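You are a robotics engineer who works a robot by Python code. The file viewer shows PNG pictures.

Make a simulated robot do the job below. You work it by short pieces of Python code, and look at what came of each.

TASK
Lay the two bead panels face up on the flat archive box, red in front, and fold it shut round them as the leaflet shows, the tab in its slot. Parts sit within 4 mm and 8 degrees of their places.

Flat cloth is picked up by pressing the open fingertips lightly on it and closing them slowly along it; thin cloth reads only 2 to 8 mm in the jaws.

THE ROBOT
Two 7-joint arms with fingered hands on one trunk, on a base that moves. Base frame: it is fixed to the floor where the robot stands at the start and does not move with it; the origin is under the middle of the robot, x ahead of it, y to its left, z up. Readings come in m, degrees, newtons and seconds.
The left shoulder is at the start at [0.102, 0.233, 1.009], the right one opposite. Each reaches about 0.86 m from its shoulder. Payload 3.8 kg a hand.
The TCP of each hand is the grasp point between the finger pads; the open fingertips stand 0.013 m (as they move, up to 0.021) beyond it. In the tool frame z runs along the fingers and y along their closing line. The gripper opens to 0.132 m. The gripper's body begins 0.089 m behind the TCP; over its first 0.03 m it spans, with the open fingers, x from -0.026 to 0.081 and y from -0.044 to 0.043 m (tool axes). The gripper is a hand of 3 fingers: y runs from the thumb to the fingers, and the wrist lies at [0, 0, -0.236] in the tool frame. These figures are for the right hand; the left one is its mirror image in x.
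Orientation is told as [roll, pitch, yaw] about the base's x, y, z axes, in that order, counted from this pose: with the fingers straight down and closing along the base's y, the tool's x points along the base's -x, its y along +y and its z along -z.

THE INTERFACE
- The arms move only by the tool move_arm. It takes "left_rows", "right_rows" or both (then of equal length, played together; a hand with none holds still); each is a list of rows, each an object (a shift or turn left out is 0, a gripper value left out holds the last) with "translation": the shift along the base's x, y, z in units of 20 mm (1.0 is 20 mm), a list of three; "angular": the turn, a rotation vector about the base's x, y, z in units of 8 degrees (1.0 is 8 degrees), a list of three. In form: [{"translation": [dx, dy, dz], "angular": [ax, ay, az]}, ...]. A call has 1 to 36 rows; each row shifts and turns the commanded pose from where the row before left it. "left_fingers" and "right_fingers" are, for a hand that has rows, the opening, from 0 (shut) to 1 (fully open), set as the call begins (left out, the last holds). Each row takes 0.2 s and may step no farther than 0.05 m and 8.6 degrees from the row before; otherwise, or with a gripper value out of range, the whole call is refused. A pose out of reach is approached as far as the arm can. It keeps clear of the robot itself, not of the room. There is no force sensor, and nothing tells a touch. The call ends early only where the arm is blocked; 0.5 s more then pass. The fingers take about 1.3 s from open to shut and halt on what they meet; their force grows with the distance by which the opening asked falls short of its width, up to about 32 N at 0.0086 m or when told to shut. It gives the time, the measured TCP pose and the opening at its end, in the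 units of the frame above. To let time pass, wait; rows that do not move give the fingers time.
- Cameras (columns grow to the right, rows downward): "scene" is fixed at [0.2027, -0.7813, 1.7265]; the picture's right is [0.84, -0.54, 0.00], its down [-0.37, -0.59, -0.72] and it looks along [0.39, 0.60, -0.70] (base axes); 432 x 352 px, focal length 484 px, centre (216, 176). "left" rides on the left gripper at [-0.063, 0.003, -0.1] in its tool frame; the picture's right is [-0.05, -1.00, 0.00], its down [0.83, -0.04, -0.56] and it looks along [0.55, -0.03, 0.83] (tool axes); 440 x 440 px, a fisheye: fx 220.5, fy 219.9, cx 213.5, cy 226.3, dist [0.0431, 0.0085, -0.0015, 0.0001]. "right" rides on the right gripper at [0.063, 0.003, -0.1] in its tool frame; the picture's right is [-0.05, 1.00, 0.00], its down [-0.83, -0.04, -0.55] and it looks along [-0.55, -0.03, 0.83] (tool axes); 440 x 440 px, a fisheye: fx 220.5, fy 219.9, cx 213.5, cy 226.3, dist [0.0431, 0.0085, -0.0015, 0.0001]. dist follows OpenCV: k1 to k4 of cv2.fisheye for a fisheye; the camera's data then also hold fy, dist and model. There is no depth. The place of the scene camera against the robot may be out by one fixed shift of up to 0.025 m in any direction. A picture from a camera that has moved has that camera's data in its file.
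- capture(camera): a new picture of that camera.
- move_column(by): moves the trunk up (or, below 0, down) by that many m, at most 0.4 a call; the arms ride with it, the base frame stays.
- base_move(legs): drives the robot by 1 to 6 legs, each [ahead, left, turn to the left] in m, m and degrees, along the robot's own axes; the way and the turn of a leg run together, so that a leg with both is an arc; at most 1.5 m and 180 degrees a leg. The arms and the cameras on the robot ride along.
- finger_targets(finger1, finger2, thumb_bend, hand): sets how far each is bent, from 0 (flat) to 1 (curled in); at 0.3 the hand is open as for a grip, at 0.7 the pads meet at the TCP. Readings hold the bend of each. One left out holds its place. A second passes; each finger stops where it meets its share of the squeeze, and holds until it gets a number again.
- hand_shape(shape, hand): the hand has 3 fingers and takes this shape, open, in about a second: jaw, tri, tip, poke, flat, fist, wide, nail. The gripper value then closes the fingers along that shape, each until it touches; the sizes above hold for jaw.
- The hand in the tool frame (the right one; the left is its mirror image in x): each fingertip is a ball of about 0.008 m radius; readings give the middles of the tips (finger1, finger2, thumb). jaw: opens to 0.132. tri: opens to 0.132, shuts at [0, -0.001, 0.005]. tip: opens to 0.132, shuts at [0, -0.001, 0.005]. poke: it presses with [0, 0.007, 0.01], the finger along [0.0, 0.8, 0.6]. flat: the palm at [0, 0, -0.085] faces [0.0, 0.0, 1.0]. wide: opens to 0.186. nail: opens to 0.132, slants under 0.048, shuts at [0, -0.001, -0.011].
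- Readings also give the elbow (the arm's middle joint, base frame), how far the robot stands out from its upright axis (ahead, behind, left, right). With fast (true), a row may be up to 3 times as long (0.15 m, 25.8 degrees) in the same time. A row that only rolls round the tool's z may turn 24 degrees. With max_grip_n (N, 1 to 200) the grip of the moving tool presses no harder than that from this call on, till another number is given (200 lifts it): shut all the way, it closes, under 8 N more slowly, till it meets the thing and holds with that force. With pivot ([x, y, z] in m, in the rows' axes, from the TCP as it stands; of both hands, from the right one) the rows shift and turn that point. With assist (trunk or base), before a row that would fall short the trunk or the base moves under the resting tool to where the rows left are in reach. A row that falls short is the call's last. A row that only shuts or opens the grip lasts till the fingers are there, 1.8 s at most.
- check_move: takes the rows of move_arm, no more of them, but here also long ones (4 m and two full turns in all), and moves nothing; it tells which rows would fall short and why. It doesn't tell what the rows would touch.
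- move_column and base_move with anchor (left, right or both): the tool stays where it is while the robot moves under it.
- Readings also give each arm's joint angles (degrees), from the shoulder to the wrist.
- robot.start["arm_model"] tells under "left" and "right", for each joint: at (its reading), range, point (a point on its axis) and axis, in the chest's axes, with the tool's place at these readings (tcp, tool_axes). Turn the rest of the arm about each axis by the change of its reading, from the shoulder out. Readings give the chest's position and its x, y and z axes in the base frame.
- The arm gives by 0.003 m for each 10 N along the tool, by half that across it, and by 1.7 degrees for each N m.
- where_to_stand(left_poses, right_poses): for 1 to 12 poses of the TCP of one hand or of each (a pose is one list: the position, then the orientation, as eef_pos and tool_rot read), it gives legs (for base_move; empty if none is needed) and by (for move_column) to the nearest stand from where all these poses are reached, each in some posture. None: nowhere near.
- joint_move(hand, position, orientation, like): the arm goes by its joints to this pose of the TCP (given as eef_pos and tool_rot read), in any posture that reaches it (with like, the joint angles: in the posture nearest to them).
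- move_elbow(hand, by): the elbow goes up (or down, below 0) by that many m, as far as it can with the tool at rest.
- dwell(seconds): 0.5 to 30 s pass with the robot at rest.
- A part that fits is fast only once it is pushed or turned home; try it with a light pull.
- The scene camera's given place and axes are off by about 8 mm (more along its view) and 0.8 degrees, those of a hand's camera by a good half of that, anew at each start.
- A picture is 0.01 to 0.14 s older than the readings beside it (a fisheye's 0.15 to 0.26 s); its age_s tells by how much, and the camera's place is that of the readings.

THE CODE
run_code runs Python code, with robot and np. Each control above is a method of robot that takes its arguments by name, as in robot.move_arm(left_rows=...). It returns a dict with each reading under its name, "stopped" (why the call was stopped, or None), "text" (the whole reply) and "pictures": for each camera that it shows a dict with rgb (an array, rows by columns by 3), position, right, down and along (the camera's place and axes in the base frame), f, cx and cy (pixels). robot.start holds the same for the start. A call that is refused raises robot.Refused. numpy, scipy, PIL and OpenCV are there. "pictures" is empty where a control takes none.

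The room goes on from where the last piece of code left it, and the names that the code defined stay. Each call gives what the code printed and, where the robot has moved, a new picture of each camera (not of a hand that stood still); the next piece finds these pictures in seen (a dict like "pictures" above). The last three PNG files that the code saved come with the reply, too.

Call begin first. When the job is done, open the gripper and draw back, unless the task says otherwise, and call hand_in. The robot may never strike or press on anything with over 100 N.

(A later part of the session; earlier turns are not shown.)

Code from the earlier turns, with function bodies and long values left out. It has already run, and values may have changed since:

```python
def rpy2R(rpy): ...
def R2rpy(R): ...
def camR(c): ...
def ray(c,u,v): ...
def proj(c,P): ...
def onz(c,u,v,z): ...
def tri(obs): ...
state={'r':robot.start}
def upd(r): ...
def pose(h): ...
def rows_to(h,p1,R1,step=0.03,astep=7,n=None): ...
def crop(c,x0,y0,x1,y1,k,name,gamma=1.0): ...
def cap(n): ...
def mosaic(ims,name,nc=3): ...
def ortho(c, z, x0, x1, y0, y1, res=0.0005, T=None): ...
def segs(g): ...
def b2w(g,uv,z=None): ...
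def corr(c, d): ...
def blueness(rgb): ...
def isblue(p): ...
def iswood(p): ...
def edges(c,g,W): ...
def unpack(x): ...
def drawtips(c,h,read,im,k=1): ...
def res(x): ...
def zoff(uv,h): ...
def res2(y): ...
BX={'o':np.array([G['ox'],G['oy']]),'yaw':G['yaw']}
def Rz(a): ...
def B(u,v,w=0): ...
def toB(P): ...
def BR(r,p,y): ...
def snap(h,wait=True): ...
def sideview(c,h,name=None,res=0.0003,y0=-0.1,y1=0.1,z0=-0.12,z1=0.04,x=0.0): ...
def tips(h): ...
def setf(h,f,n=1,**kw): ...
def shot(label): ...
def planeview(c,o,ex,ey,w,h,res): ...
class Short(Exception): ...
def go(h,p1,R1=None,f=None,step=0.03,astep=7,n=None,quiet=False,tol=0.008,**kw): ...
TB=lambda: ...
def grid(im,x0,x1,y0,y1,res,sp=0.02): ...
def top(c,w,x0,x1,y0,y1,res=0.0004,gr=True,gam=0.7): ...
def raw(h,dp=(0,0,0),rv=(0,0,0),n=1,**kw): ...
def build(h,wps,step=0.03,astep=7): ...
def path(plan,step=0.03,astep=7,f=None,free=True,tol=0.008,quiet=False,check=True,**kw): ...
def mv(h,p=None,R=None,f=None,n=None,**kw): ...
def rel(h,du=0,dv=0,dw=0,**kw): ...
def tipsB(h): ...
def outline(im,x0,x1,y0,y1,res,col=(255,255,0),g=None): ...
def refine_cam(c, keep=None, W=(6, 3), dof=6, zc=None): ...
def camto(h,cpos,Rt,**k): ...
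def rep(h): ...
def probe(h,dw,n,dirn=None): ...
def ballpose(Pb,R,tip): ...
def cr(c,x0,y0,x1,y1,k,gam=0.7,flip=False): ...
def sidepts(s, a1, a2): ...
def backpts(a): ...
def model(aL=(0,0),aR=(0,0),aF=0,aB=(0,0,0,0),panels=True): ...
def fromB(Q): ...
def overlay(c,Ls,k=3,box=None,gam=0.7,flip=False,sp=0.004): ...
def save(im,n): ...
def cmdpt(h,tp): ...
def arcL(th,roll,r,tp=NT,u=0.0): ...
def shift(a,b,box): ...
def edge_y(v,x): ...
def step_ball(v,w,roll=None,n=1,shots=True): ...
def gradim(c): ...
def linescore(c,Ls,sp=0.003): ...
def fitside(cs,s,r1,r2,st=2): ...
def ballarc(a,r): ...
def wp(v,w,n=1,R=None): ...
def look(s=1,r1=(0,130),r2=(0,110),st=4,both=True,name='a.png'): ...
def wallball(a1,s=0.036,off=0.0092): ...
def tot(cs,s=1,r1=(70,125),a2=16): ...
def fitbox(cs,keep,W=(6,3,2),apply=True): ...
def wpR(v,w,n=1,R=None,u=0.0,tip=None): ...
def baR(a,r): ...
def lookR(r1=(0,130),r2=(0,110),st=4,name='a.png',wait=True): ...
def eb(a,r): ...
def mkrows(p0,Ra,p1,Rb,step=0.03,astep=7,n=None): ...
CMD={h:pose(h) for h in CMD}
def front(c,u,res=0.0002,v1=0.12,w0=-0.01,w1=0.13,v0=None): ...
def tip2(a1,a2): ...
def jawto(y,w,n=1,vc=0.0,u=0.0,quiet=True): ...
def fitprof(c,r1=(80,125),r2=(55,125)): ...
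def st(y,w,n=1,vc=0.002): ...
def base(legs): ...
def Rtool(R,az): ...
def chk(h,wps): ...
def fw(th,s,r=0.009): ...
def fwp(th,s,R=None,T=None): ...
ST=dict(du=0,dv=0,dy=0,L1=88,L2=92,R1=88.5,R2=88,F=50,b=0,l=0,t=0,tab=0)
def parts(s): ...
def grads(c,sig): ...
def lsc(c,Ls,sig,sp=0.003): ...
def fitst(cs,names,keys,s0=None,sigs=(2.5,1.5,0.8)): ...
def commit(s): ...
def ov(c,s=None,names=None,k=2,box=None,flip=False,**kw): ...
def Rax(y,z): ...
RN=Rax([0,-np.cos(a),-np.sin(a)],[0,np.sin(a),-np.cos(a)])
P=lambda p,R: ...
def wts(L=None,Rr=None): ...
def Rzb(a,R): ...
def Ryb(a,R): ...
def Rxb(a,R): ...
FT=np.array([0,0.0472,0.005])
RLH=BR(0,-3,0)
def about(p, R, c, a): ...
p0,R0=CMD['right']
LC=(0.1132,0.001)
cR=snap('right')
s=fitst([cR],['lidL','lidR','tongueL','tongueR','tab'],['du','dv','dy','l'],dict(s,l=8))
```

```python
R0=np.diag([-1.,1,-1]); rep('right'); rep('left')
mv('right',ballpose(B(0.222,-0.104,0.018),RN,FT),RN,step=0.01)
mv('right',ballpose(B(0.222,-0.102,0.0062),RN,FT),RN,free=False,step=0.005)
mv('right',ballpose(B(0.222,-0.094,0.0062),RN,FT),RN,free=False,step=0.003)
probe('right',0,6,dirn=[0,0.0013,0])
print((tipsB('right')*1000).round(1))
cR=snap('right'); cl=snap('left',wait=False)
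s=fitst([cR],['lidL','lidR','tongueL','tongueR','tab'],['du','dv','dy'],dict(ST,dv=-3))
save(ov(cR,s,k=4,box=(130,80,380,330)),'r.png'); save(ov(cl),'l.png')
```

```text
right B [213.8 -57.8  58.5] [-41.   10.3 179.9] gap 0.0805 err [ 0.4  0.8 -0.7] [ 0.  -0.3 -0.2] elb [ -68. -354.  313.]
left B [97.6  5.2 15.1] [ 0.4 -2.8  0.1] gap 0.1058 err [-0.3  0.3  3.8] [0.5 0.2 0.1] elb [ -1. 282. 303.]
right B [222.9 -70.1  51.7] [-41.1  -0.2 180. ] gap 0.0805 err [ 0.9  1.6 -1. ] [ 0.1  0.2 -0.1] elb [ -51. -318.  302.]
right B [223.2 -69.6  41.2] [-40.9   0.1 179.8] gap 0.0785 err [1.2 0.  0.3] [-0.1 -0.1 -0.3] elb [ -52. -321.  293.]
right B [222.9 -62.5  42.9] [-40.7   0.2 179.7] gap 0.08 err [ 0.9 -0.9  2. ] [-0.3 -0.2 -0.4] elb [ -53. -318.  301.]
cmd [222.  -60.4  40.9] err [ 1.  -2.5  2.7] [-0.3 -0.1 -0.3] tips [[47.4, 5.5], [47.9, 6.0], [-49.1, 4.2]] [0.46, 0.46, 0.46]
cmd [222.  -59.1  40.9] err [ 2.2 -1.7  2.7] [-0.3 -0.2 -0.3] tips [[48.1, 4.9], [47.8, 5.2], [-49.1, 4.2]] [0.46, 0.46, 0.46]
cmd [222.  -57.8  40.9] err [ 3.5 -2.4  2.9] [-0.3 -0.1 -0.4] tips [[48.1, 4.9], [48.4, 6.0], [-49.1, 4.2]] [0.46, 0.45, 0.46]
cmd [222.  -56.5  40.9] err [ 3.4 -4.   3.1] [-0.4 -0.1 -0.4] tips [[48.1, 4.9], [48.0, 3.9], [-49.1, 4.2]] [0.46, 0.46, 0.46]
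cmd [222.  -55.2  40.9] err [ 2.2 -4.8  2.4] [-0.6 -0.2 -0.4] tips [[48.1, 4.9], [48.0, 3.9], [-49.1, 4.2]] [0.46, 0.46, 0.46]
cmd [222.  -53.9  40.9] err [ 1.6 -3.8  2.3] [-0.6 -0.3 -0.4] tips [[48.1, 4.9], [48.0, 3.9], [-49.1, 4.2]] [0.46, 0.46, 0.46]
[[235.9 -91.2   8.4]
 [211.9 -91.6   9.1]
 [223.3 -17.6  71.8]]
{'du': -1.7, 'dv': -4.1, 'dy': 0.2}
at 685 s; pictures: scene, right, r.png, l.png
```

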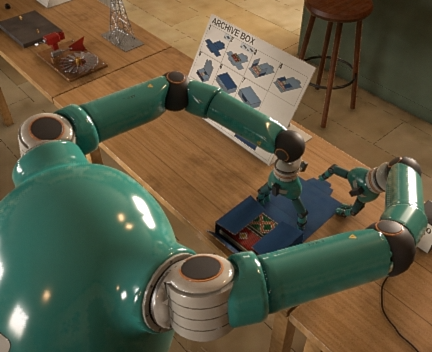

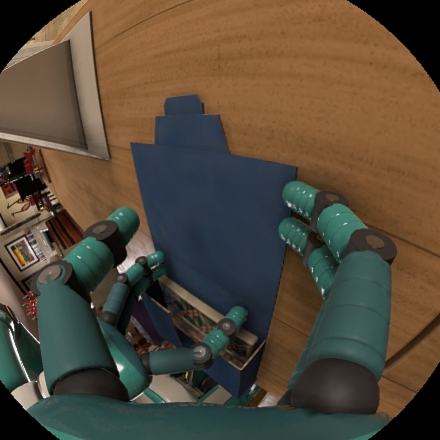

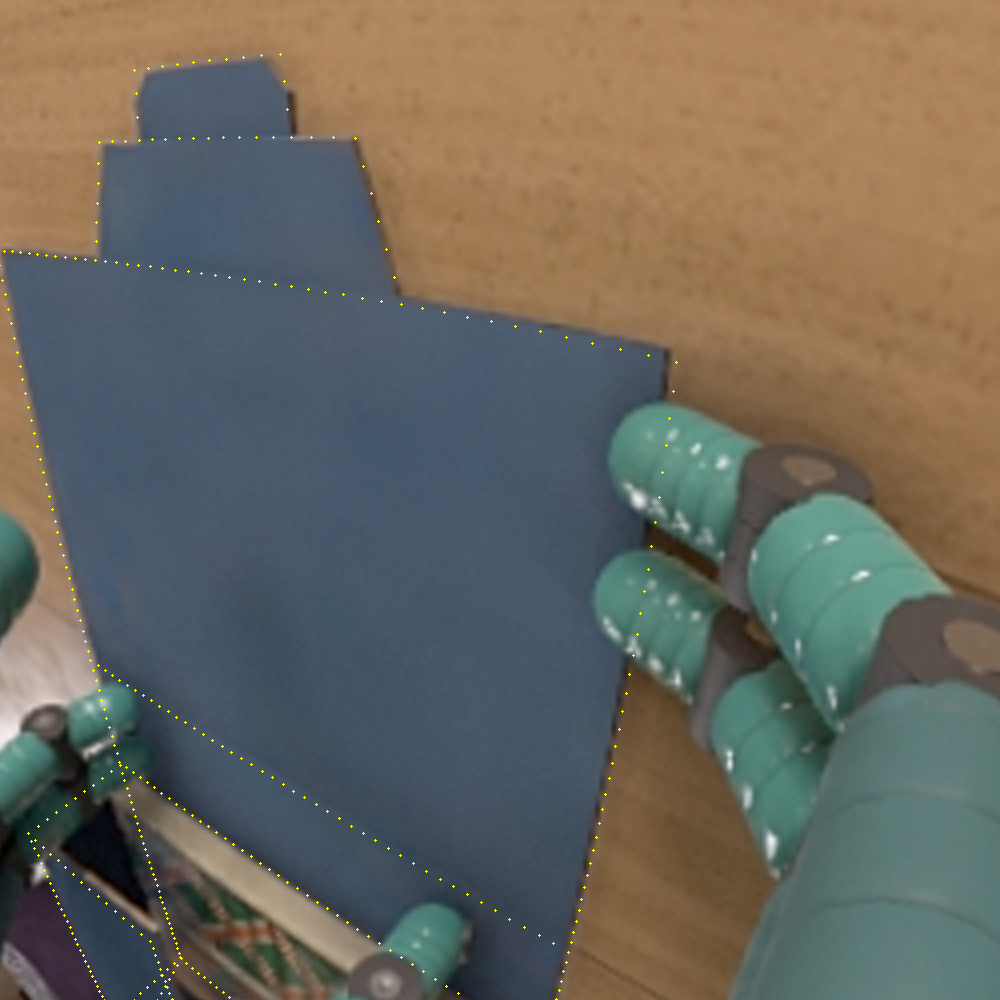

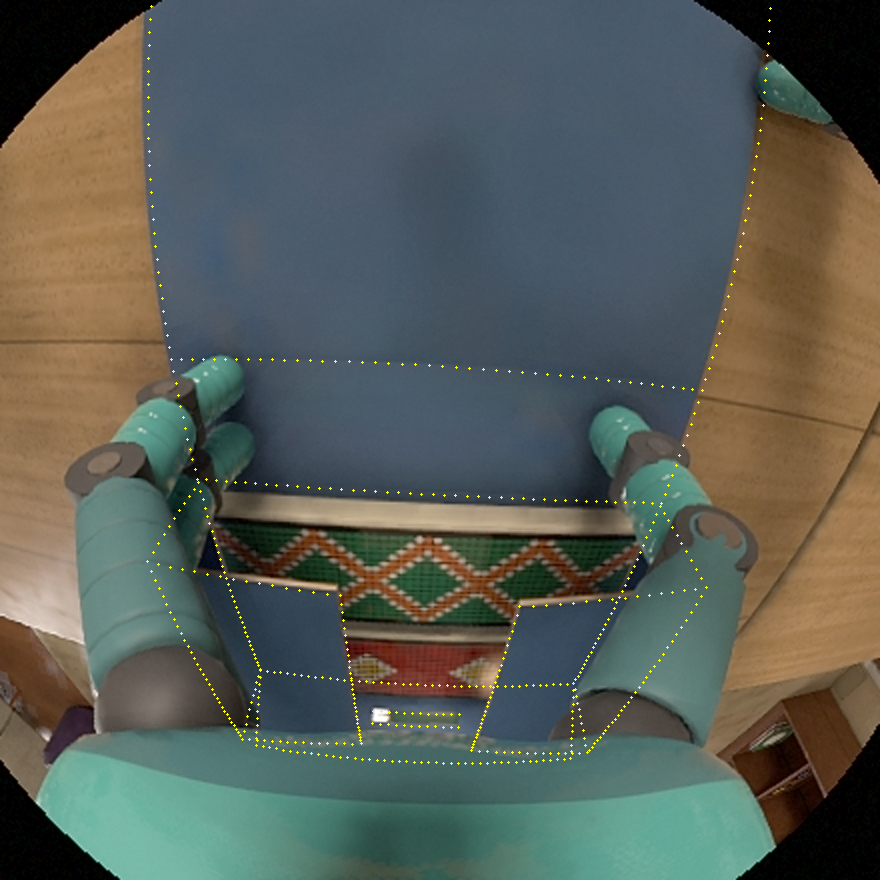

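```python
pa,Ra=CMD['right']
path({'right':[about(pa,Ra,LC,a)+(1,) for a in (1,2,3,5,7.5,10)]},free=False)
cR=snap('right'); print((tips('right')*1000).round(1))
for l0 in (0,8):
    s1=fitst([cR],['lidL','lidR','tongueL','tongueR','tab'],['du','dv','dy','l'],dict(s,l=l0))
save(ov(cR,s1,k=3,box=(100,50,400,350)),'r.png')
```

```text
right B [212.4 -55.9  59.2] [ -40.9   10.5 -179.8] gap 0.0799 err [-1.  -2.1 -0. ] [-0.1 -0.5  0.1] elb [ -67. -352.  317.]
[[ 11.4  47.6   4.8]
 [-12.3  49.2   5.2]
 [ -0.4 -49.1   4.2]]
{'du': -0.1, 'dv': -4.3, 'dy': 1.7, 'l': 6.0}
{'du': -0.1, 'dv': -4.0, 'dy': 1.5, 'l': 6.1}
at 687 s; pictures: scene, right, r.png
```

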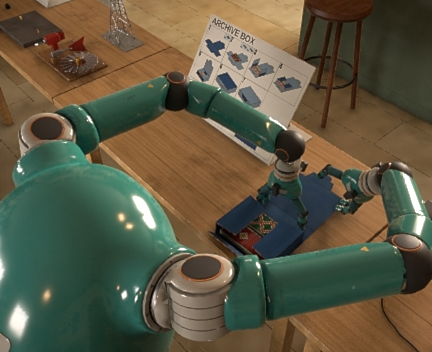

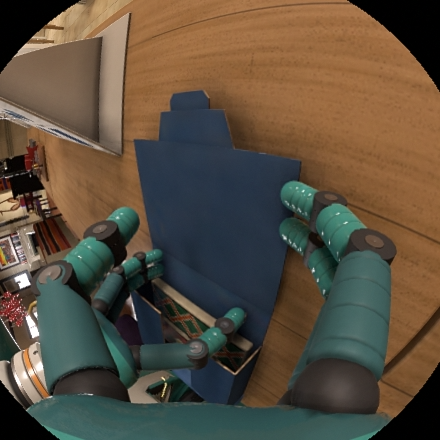

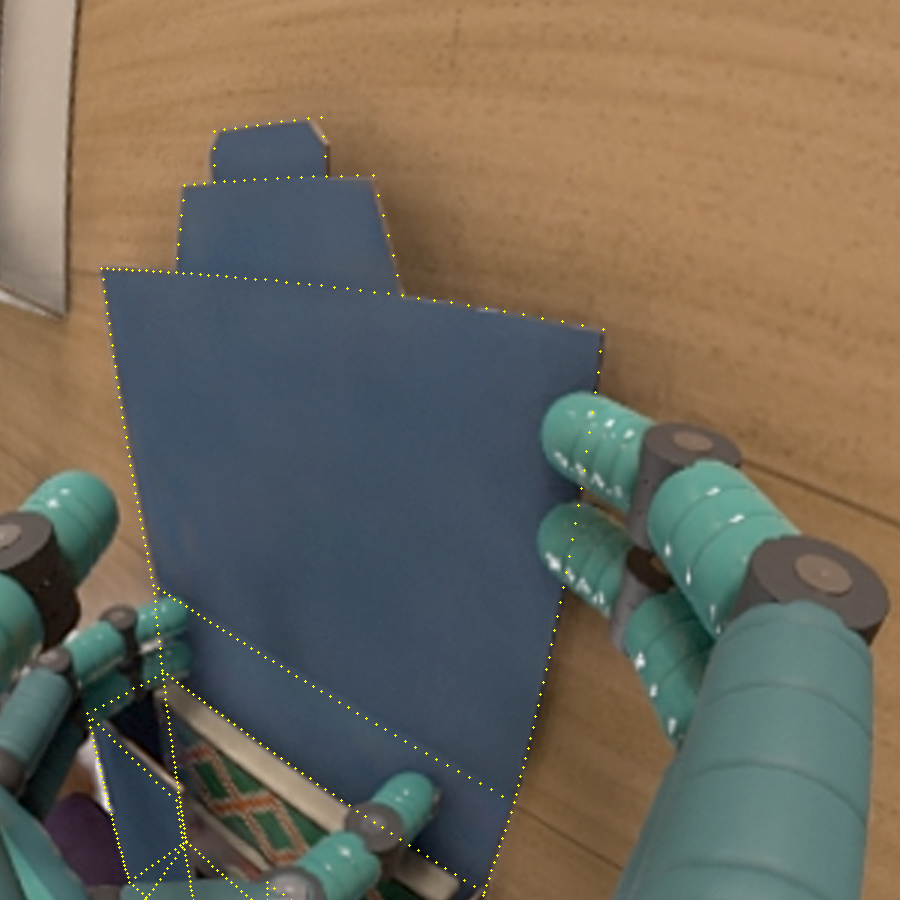

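```python
ev=Rz(BX['yaw'])@np.array([0,1.,0])
def st(a,dv): 
    p,R=about(pa,Ra,LC,a); return (p+ev*dv,R,1)
path({'right':[st(a,0.0012*(a-10)/15+0.0005) for a in (12,14.5,17,19.5,22,25)]},free=False)
cR=snap('right'); print((tips('right')*1000).round(1))
for l0 in (0,20):
    s2=fitst([cR],['lidL','lidR','tongueL','tongueR','tab'],['du','dv','dy','l'],dict(s1,l=l0))
save(ov(cR,s2,k=3,box=(100,50,400,350)),'r.png')
```

```text
right B [195.8 -53.8  82.5] [-40.9  25.3 179.8] gap 0.0782 err [ 0.9 -1.6 -0.7] [-0.1 -0.3 -0.3] elb [ -99. -388.  337.]
[[ 11.4  47.6   4.8]
 [-11.9  47.3   5.1]
 [ -0.4 -49.1   4.2]]
{'du': -0.4, 'dv': -4.4, 'dy': 1.5, 'l': -0.3}
{'du': 5.2, 'dv': -7.7, 'dy': 1.1, 'l': 28.1}
at 689 s; pictures: scene, right, r.png
```

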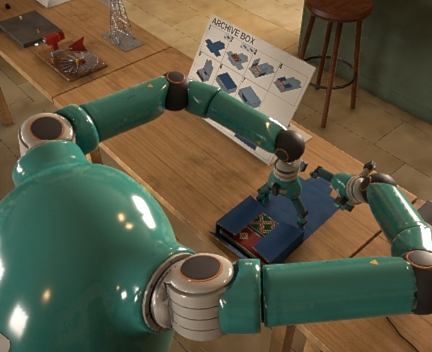

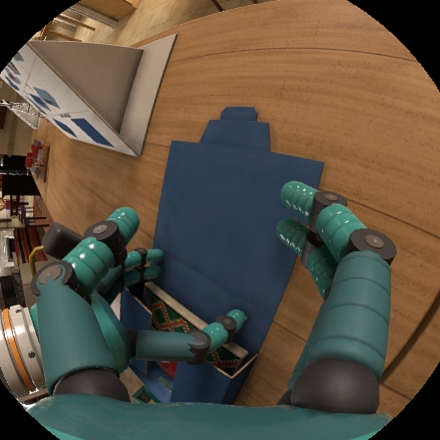

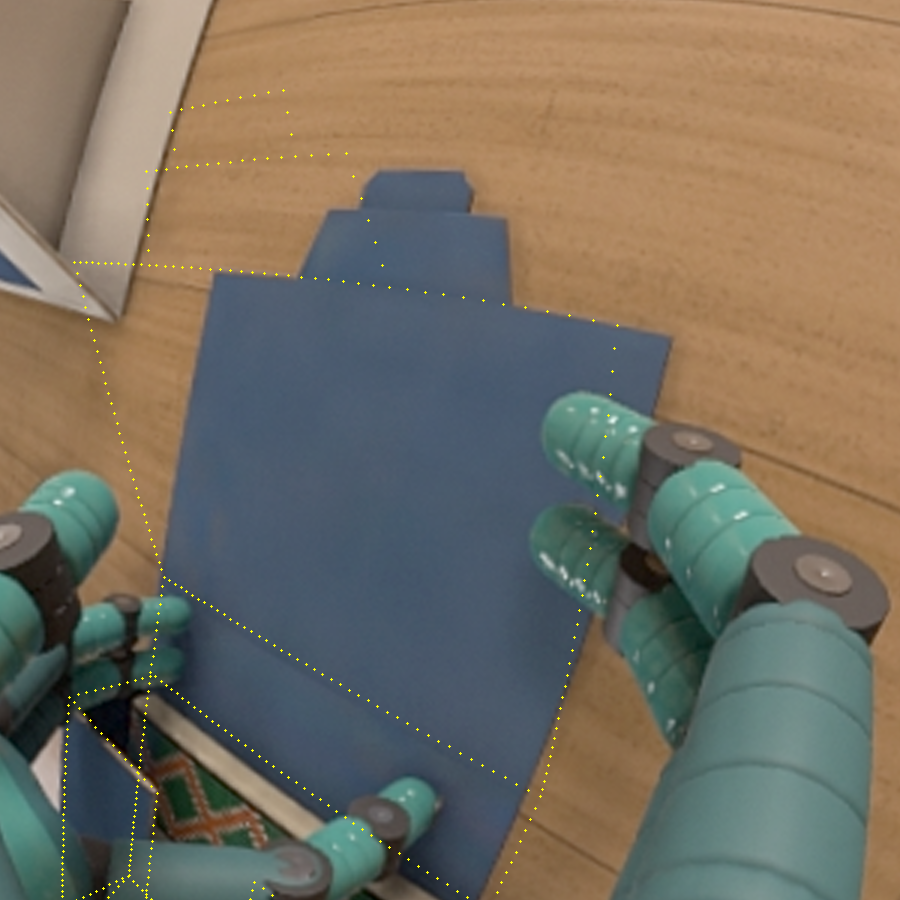

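```python
mv('right',ballpose(B(0.222,-0.106,0.03),RN,FT),RN,step=0.01)
mv('left',B(0.098,0.005,0.03),RLH,f=0.97,step=0.005)
setf('left',0.97,n=2)
cl=snap('left')
s=fitst([cl],['Lflap','Rflap','backL','backR','lidL','lidR'],['du','dv','dy'],dict(ST,dy=1.3))
cR=snap('right',wait=False)
sR=fitst([cR],['lidL','lidR','tongueL','tongueR','tab'],['du','dv','dy'],dict(ST,dv=-4,dy=1.5))
save(ov(cl,s),'l.png'); save(ov(cR,sR),'r.png')
```

```text
right B [220.9 -74.1  65.7] [-40.9   0.1 180. ] gap 0.0782 err [-1.1 -0.4  1. ] [-0.1 -0.1 -0.1] elb [ -56. -327.  309.]
left B [98.4  5.  30.8] [-0.2 -3.   0.1] gap 0.1279 err [ 0.4 -0.   0.8] [-0.2 -0.   0.1] elb [ -3. 291. 310.]
{'du': 1.6, 'dv': -0.3, 'dy': 1.4}
{'du': -0.1, 'dv': -4.5, 'dy': 1.4}
at 693 s; pictures: scene, right, left, l.png, r.png
```

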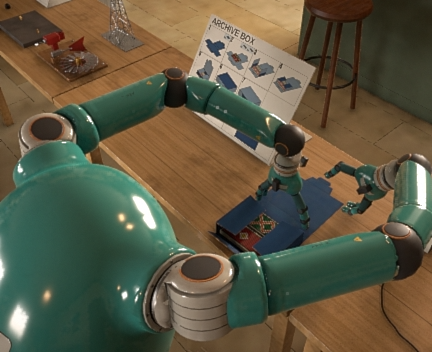

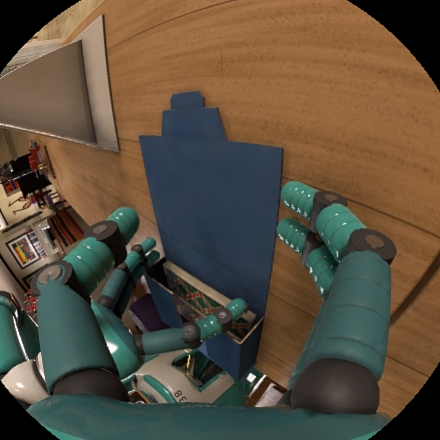

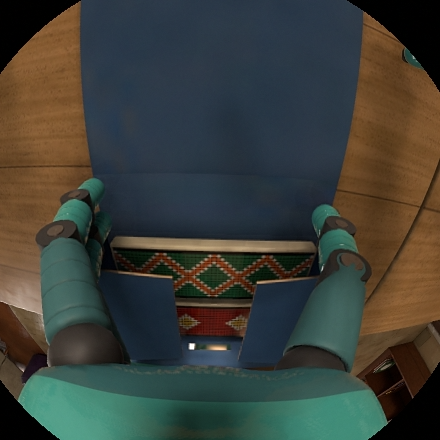

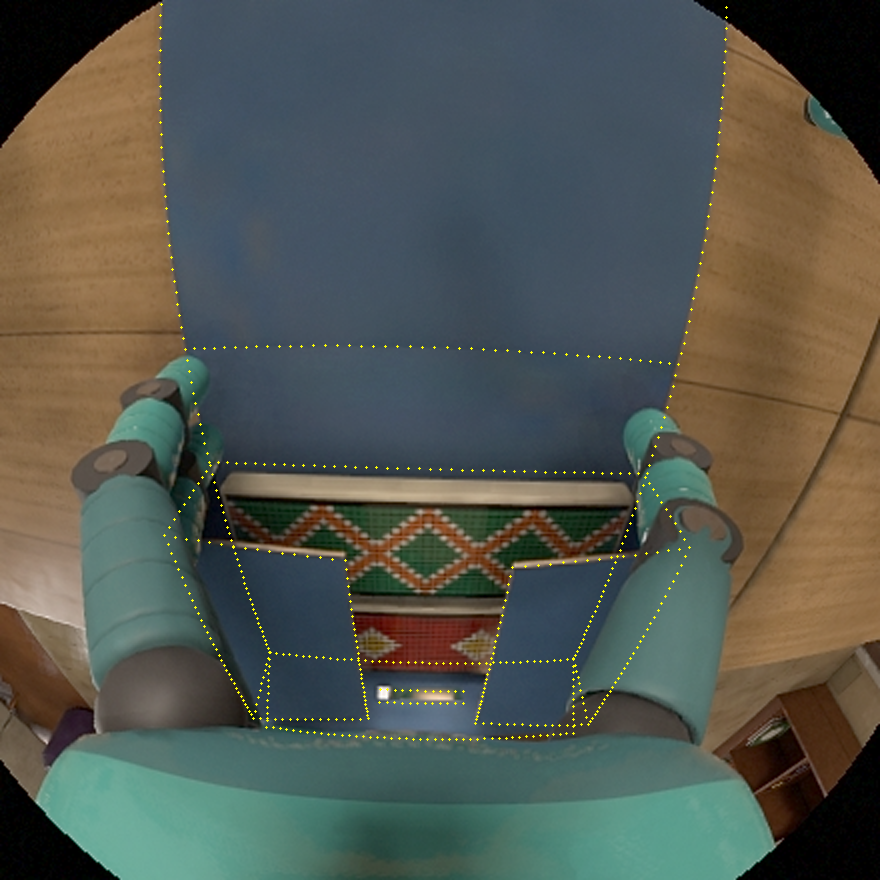

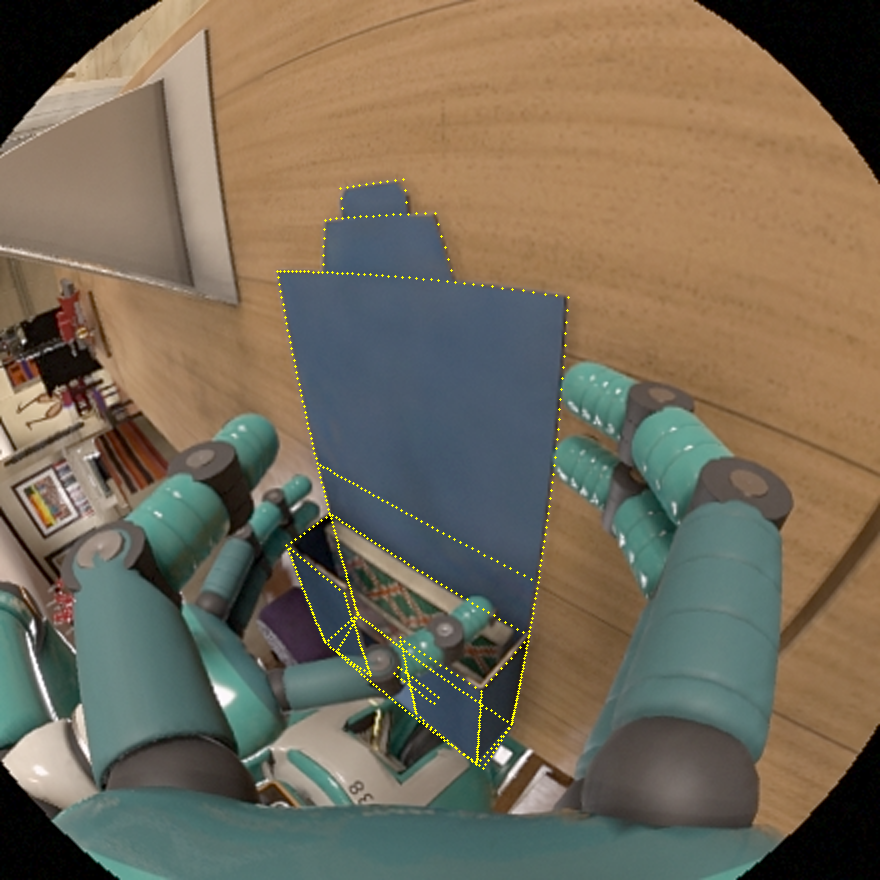

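```python
commit(s)
RN=Rzb(2,Rax([0,-np.cos(np.radians(41)),-np.sin(np.radians(41))],[0,np.sin(np.radians(41)),-np.cos(np.radians(41))]))
RLH=BR(0,-2,0)
mv('left',B(0.096,0.0,0.018),RLH)
probe('left',-0.003,3)
mv('right',ballpose(B(0.226,-0.102,0.014),RN,FT),RN,step=0.01)
mv('right',ballpose(B(0.226,-0.100,0.0055),RN,FT),RN,free=False,step=0.004)
mv('right',ballpose(B(0.226,-0.092,0.0055),RN,FT),RN,free=False,step=0.003)
probe('right',0,5,dirn=[0,0.0017,0])
print((tipsB('right')*1000).round(1)); rep('left')
cR=snap('right')
sR=fitst([cR],['lidL','lidR','tongueL','tongueR','tab'],['du','dv','dy'],dict(ST,dv=-4))
save(ov(cR,sR,k=4,box=(130,80,380,330)),'r.png')
```

```text
left B [95.9 -0.3 18. ] [ 0.1 -2.1  0. ] gap 0.1279 err [-0.1 -0.3  0. ] [ 0.1 -0.1  0. ] elb [  4. 282. 304.]
cmd [96.  -0.1 15. ] err [-0.4  0.1 -0.6] [ 0.1 -0.1  0. ] tips [[71.7, 4.9], [72.5, 5.3], [-73.4, 4.3]] [0.31, 0.31, 0.31]
cmd [96.  -0.1 12. ] err [-0.7 -0.1  2.8] [ 0.1 -0.2  0. ] tips [[71.7, 4.9], [72.5, 5.3], [-73.8, 3.9]] [0.31, 0.31, 0.31]
cmd [96.  -0.1  9. ] err [-0.3 -1.4  3.9] [ 0.2 -0.2  0. ] tips [[72.6, 5.6], [72.8, 4.7], [-73.0, 3.9]] [0.31, 0.31, 0.32]
right B [225.2 -69.5  48.1] [ -41.     0.3 -178. ] gap 0.0782 err [ 0.4  0.2 -0.6] [ 0.  -0.3  0. ] elb [ -52. -299.  291.]
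right B [226.4 -68.1  42.9] [ -41.     0.4 -178.1] gap 0.0765 err [ 1.5 -0.4  2.7] [ 0.  -0.4 -0.1] elb [ -50. -297.  288.]
right B [225.8 -61.2  43.9] [ -40.6    0.3 -178.3] gap 0.0795 err [ 0.9 -1.5  3.7] [-0.4 -0.3 -0.3] elb [ -48. -295.  290.]
cmd [224.9 -58.   40.2] err [ 1.4 -3.2  3.2] [-0.3 -0.1 -0.3] tips [[48.1, 5.9], [48.5, 5.3], [-49.1, 4.2]] [0.46, 0.46, 0.46]
cmd [224.9 -56.3  40.2] err [ 1.  -4.9  3.4] [-0.5 -0.2 -0.4] tips [[49.4, 4.6], [48.9, 5.4], [-49.1, 4.2]] [0.45, 0.45, 0.46]
cmd [224.9 -54.6  40.2] err [ 3.3 -3.   3.3] [-0.7 -0.4 -0.5] tips [[49.4, 4.6], [48.9, 5.4], [-49.1, 4.2]] [0.45, 0.45, 0.46]
cmd [224.9 -52.9  40.2] err [ 0.9 -4.8  2.7] [-0.8 -0.4 -0.5] tips [[48.3, 5.7], [48.2, 4.6], [-49.1, 4.2]] [0.46, 0.46, 0.46]
cmd [224.9 -51.2  40.2] err [ 1.3 -5.1  3.4] [-0.8 -0.4 -0.4] tips [[48.3, 5.7], [48.2, 4.6], [-49.1, 4.2]] [0.46, 0.46, 0.46]
[[239.  -89.1   8.2]
 [215.7 -90.4   8.9]
 [224.5 -16.1  72.1]]
left B [95.2 -0.1 13.7] [ 0.1 -2.2  0.6] gap 0.1268 err [-0.8 -0.   4.7] [ 0.1 -0.2  0.6] elb [  2. 280. 302.]
{'du': -1.7, 'dv': -3.7, 'dy': 1.1}
at 702 s; pictures: scene, right, left, r.png
```

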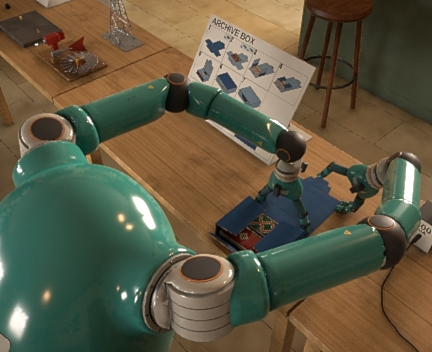

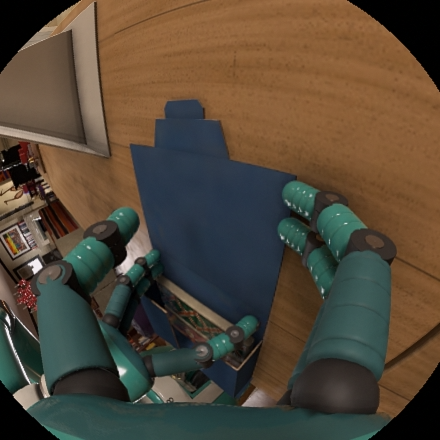

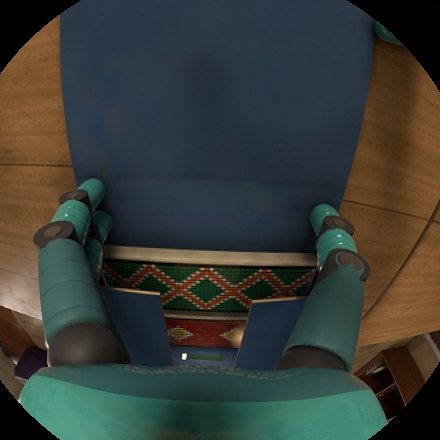

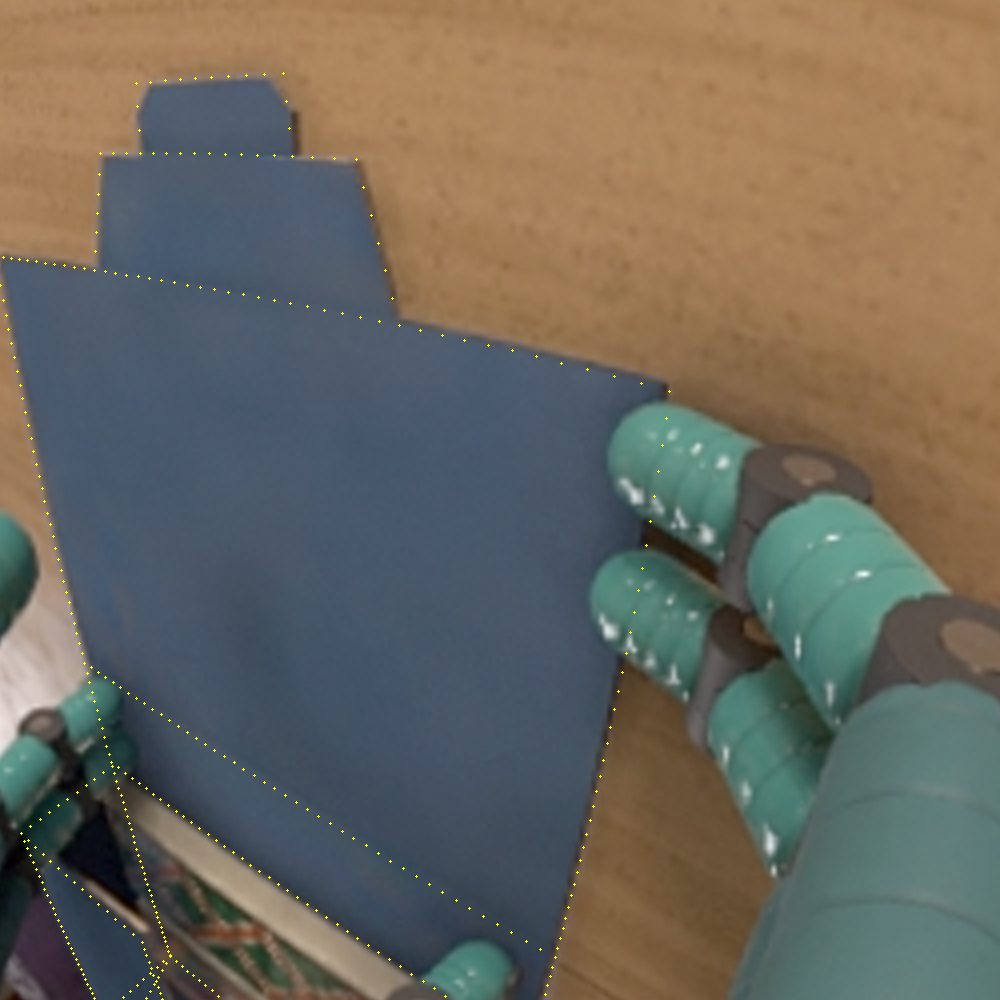

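```python
probe('left',-0.003,1)
probe('right',0,2,dirn=[0,0.0018,0]); rep('left')
pa,Ra=CMD['right']; ev=Rz(BX['yaw'])@np.array([0,1.,0])
path({'right':[st(a,0.0015*a/18) for a in (1,2,3.5,6,9,12,15,18)]},free=False)
cR=snap('right',wait=True); print((tips('right')*1000).round(1)); rep('left')
for l0 in (0,14):
    s2=fitst([cR],['lidL','lidR','tongueL','tongueR','tab'],['du','dv','dy','l'],dict(sR,l=l0,dy=2.5))
save(ov(cR,s2,k=3,box=(100,50,400,350)),'r.png')
```

```text
cmd [96.  -0.1  6. ] err [-0.9 -0.   7.9] [-0.  -0.1  0.7] tips [[71.4, 4.4], [72.3, 5.4], [-72.8, 5.0]] [0.31, 0.31, 0.31]
cmd [224.9 -49.4  40.2] err [ 3.  -6.5  2.8] [-0.9 -0.3 -0.3] tips [[49.2, 4.4], [48.2, 4.6], [-49.1, 4.2]] [0.45, 0.46, 0.46]
Traceback (most recent call last):
  File "code38", line 8, in probe
    rel(h,*dd,free=False,quiet=True,check=False)
    ~~~^^^^^^^^^^^^^^^^^^^^^^^^^^^^^^^^^^^^^^^^^
  File "code27", line 41, in rel
    return mv(h,CMD[h][0]+Rz(BX['yaw'])@np.array([du,dv,dw]),**kw)
  File "code27", line 39, in mv
    return path({h:[(p,R,n)]},f=None if f is None else {h:f},**kw)
  File "code27", line 36, in path
    if bad: raise Short(r['text'])
            ^^^^^^^^^^^^^^^^^^^^^^
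Short: t: 704.3
left_eef_pos: [0.7817, -0.1875, 0.7744]
left_tool_rot: [0.0, -2.1, 13.6]
left_finger_gap: 0.1291
left_shape: jaw
left_bend: [0.31, 0.31, 0.31]
left_fingertips: [[-0.0122, 0.0734, 0.0064], [0.0126, 0.0723, 0.0054], [0.0001, -0.0725, 0.0036]]
left_joint angles: [111.4, 27.6, -83.1, 79.3, -93.5, 80.0, -10.2]
left_elbow: [0.63, 0.0662, 1.0617]
right_eef_pos: [0.9243, -0.2114, 0.8036]
right_tool_rot: [-39.9, 0.5, -165.7]
right_finger_gap: 0.0815
right_shape: jaw
right_bend: [0.45, 0.45, 0.46]
right_fingertips: [[0.012, 0.049, 0.0057], [-0.0115, 0.0486, 0.0055], [-0.0004, -0.0491, 0.0042]]
right_joint angles: [104.6, 47.6, -86.7, 50.8, 139.3, -65.2, 96.3]
right_elbow: [0.7087, -0.5005, 1.0553]
right joints allow a turn about the tool's z of: [80.0, -270.0]
trunk travel left (down, up): [-0.378, 0.104]
robot x, y, heading: [0.2647, -0.2276, 10.0]
stands out: [0.746, 0.28, 0.31, 0.417]
chest position: [0.3023, -0.2212, 1.0761]
chest axes: [[0.8819, 0.1542, -0.4454], [-0.1721, 0.9851, 0.0004], [0.4389, 0.0763, 0.8953]]
at 704 s; pictures: scene
```

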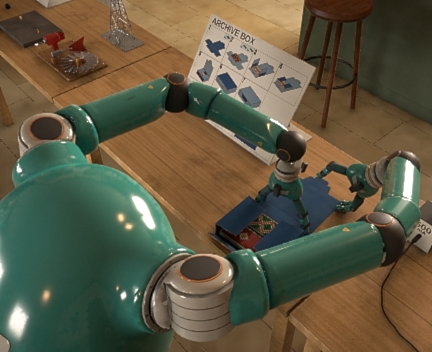

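```python
CMD['right']=(B(0.2249,-0.0476,0.0402),RN); rep('right'); rep('left')
pa,Ra=CMD['right']; ev=Rz(BX['yaw'])@np.array([0,1.,0])
path({'right':[st(a,0.001*a/18) for a in (1,2,3.5,6,9,12,15,18)]},free=False,tol=0.02)
cR=snap('right',wait=True); print((tips('right')*1000).round(1)); rep('left')
for l0 in (0,14):
    s2=fitst([cR],['lidL','lidR','tongueL','tongueR','tab'],['du','dv','dy','l'],dict(sR,l=l0,dy=2.5))
save(ov(cR,s2,k=3,box=(100,50,400,350)),'r.png')
```

```text
right B [228.  -55.5  43.4] [ -39.9    0.5 -178.5] gap 0.0815 err [ 3.1 -7.9  3.2] [-1.1 -0.5 -0.5] elb [ -46. -290.  295.]
left B [94.2 -0.6 14.2] [ 0.  -2.1  0.8] gap 0.1291 err [-1.8 -0.5  8.2] [-0.  -0.1  0.8] elb [  2. 280. 302.]
right B [209.5 -52.1  72.9] [ -39.7   18.5 -178.3] gap 0.0804 err [ 2.2 -5.5  0.1] [-0.6 -0.5 -0.6] elb [ -89. -358.  327.]
[[ 12.4  48.1   6.1]
 [-12.2  48.3   5.4]
 [ -0.4 -49.1   4.2]]
left B [94.7 -0.1 13.9] [ 0.3 -2.   0.9] gap 0.1272 err [-1.2 -0.   7.9] [0.3 0.  0.9] elb [  0. 282. 301.]
{'du': -2.5, 'dv': -3.9, 'dy': 2.7, 'l': 15.2}
{'du': -2.5, 'dv': -3.9, 'dy': 2.7, 'l': 15.2}
at 707 s; pictures: scene, right, r.png
```

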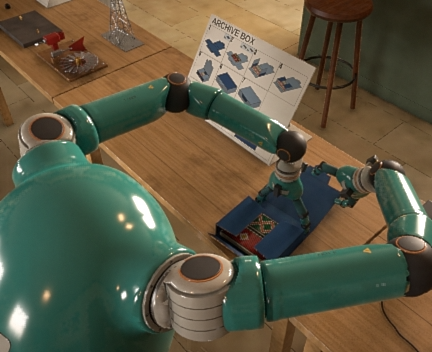

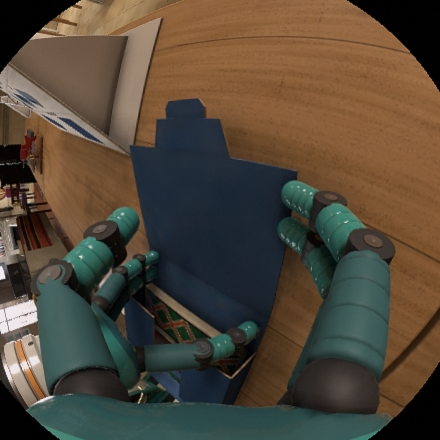

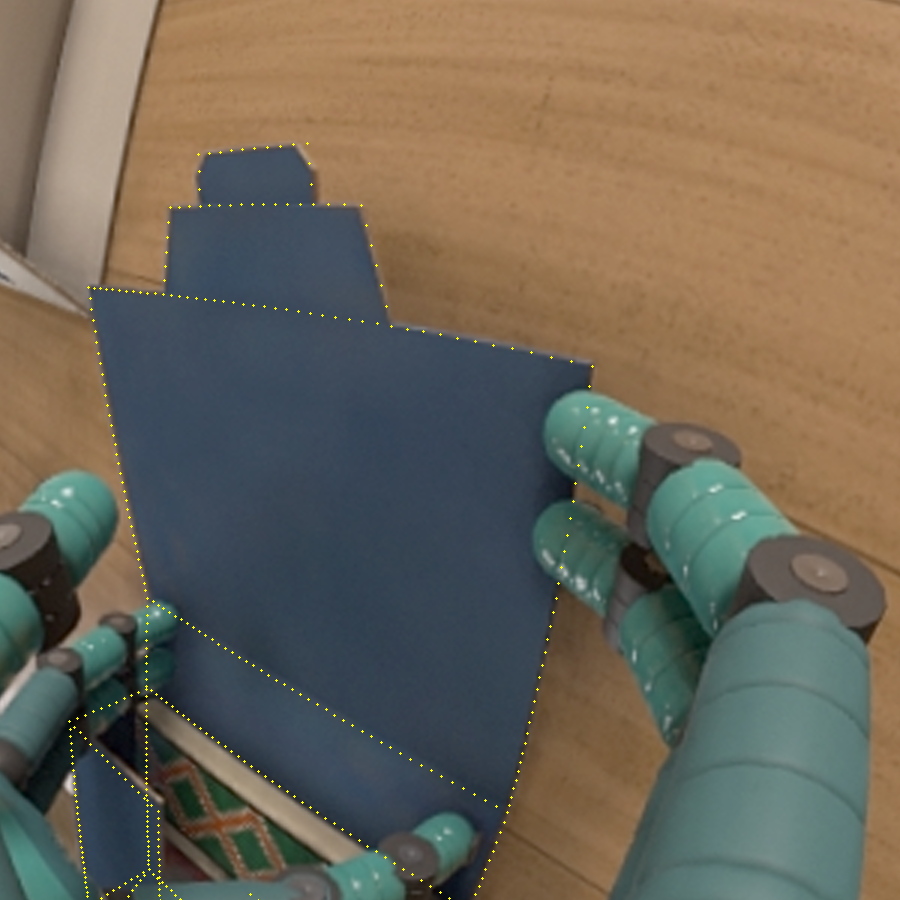

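```python
upd(robot.finger_targets(thumb_bend=0.68,hand='right'))
print((tipsB('right')*1000).round(1))
FF=np.array([0.012,0.048,0.005])
def st2(a,ah,dv):
    p,R=about(pa,Ra,LC,a); ball=p+R@FF; R2=about(pa,Ra,LC,ah)[1]
    return (ball-R2@FF+ev*dv,R2,1)
path({'right':[st2(a,18+(a-18)*0.6,0.001+0.002*(a-18)/20) for a in (20,23,26,29,32,35,38)]},free=False,tol=0.02)
cR=snap('right',wait=True); print((tipsB('right')*1000).round(1)); rep('left')
for l0 in (5,20,35):
    s3=fitst([cR],['lidL','lidR','tongueL','tongueR','tab'],['du','dv','dy','l'],dict(s2,l=l0))
save(ov(cR,s3,k=3,box=(100,50,400,350)),'r.png')
```

```text
[[233.7 -84.5  43.3]
 [210.2 -85.8  35.9]
 [207.8 -38.6  77.7]]
right B [180.6 -44.2 104.3] [ -40.2   30.  -178. ] gap 0.0377 err [ 0.5  0.4 -0.6] [ 0.3 -0.  -0.1] elb [-114. -388.  355.]
[[206.4 -68.7  84.9]
 [186.9 -72.6  71.1]
 [178.  -31.2 108.5]]
left B [94.8 -0.4 14.2] [ 0.2 -2.2  0.6] gap 0.1283 err [-1.2 -0.3  8.2] [ 0.2 -0.2  0.6] elb [  0. 281. 301.]
{'du': -1.2, 'dv': -3.4, 'dy': 2.6, 'l': -0.8}
{'du': -2.6, 'dv': 1.0, 'dy': 0.1, 'l': 18.7}
{'du': -2.2, 'dv': -0.3, 'dy': -0.5, 'l': 40.4}
at 710 s; pictures: scene, right, r.png
```

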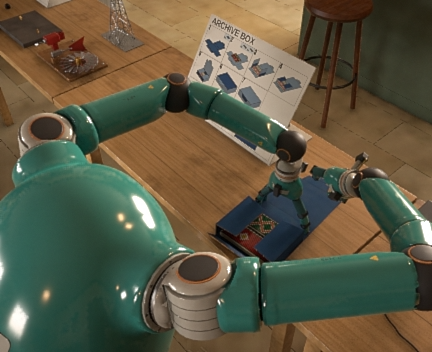

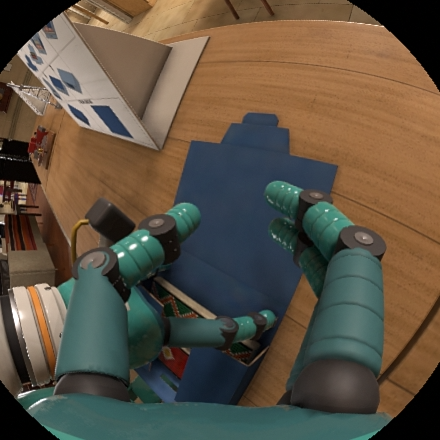

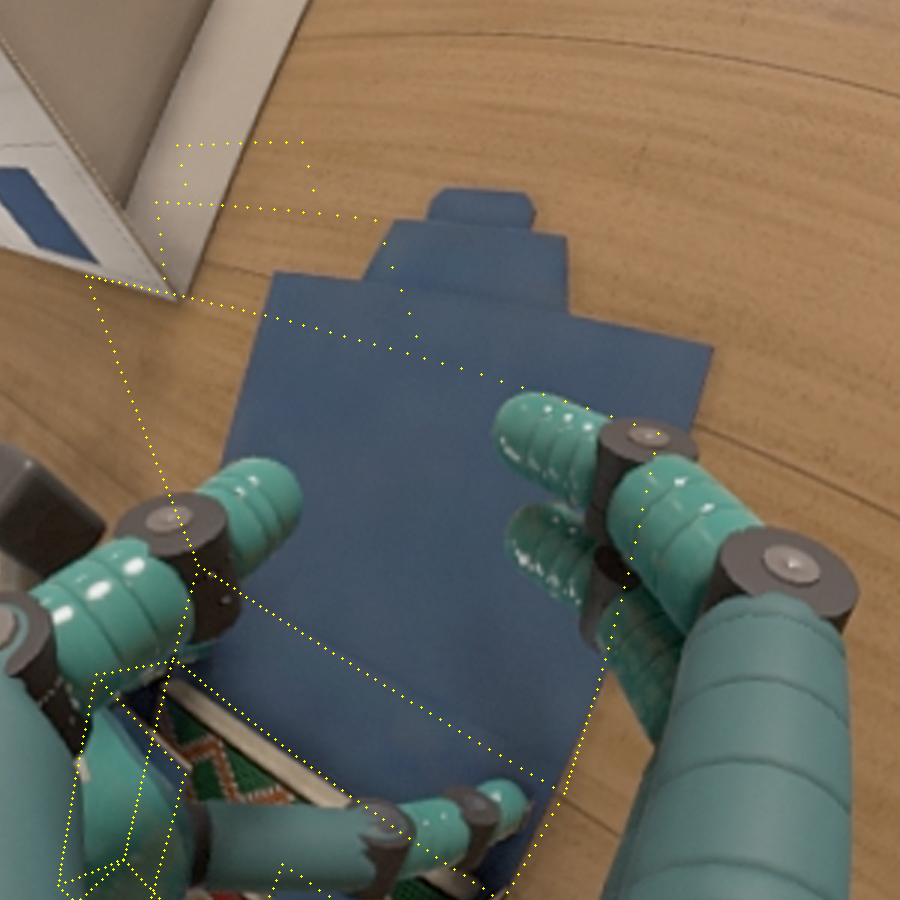

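```python
mv('right',ballpose(B(0.222,-0.106,0.04),RN,FT),RN,step=0.01)
setf('right',0.6,n=2)
upd(robot.finger_targets(finger1=0.46,finger2=0.46,thumb_bend=0.68,hand='right'))
print((tips('right')*1000).round(1))
mv('left',B(0.096,0.0,0.03),RLH,step=0.005)
cl=snap('left')
s=fitst([cl],['Lflap','Rflap','backL','backR','lidL','lidR'],['du','dv','dy'],dict(ST,dy=2.3))
cR=snap('right',wait=False)
sR=fitst([cR],['lidL','lidR','tongueL','tongueR','tab'],['du','dv','dy','l'],dict(ST,dv=-4,dy=2.5))
save(ov(cl,s),'l.png'); save(ov(cR,sR),'r.png')
```

```text
right B [221.3 -73.9  74.2] [ -41.     0.1 -178.1] gap 0.0377 err [ 0.5 -0.2 -0.5] [ 0.  -0.1 -0.1] elb [ -56. -307.  309.]
[[ 12.1  46.9   5.5]
 [-12.   47.6   4.9]
 [ -0.1 -12.6   3.5]]
left B [95.   0.1 30.7] [ 0.2 -2.1  0. ] gap 0.1267 err [-1.   0.1  0.7] [ 0.2 -0.1  0. ] elb [  1. 284. 310.]
{'du': 1.6, 'dv': -1.0, 'dy': 2.2}
{'du': -4.8, 'dv': -4.4, 'dy': 2.5, 'l': -0.1}
at 715 s; pictures: scene, right, left, l.png, r.png
```

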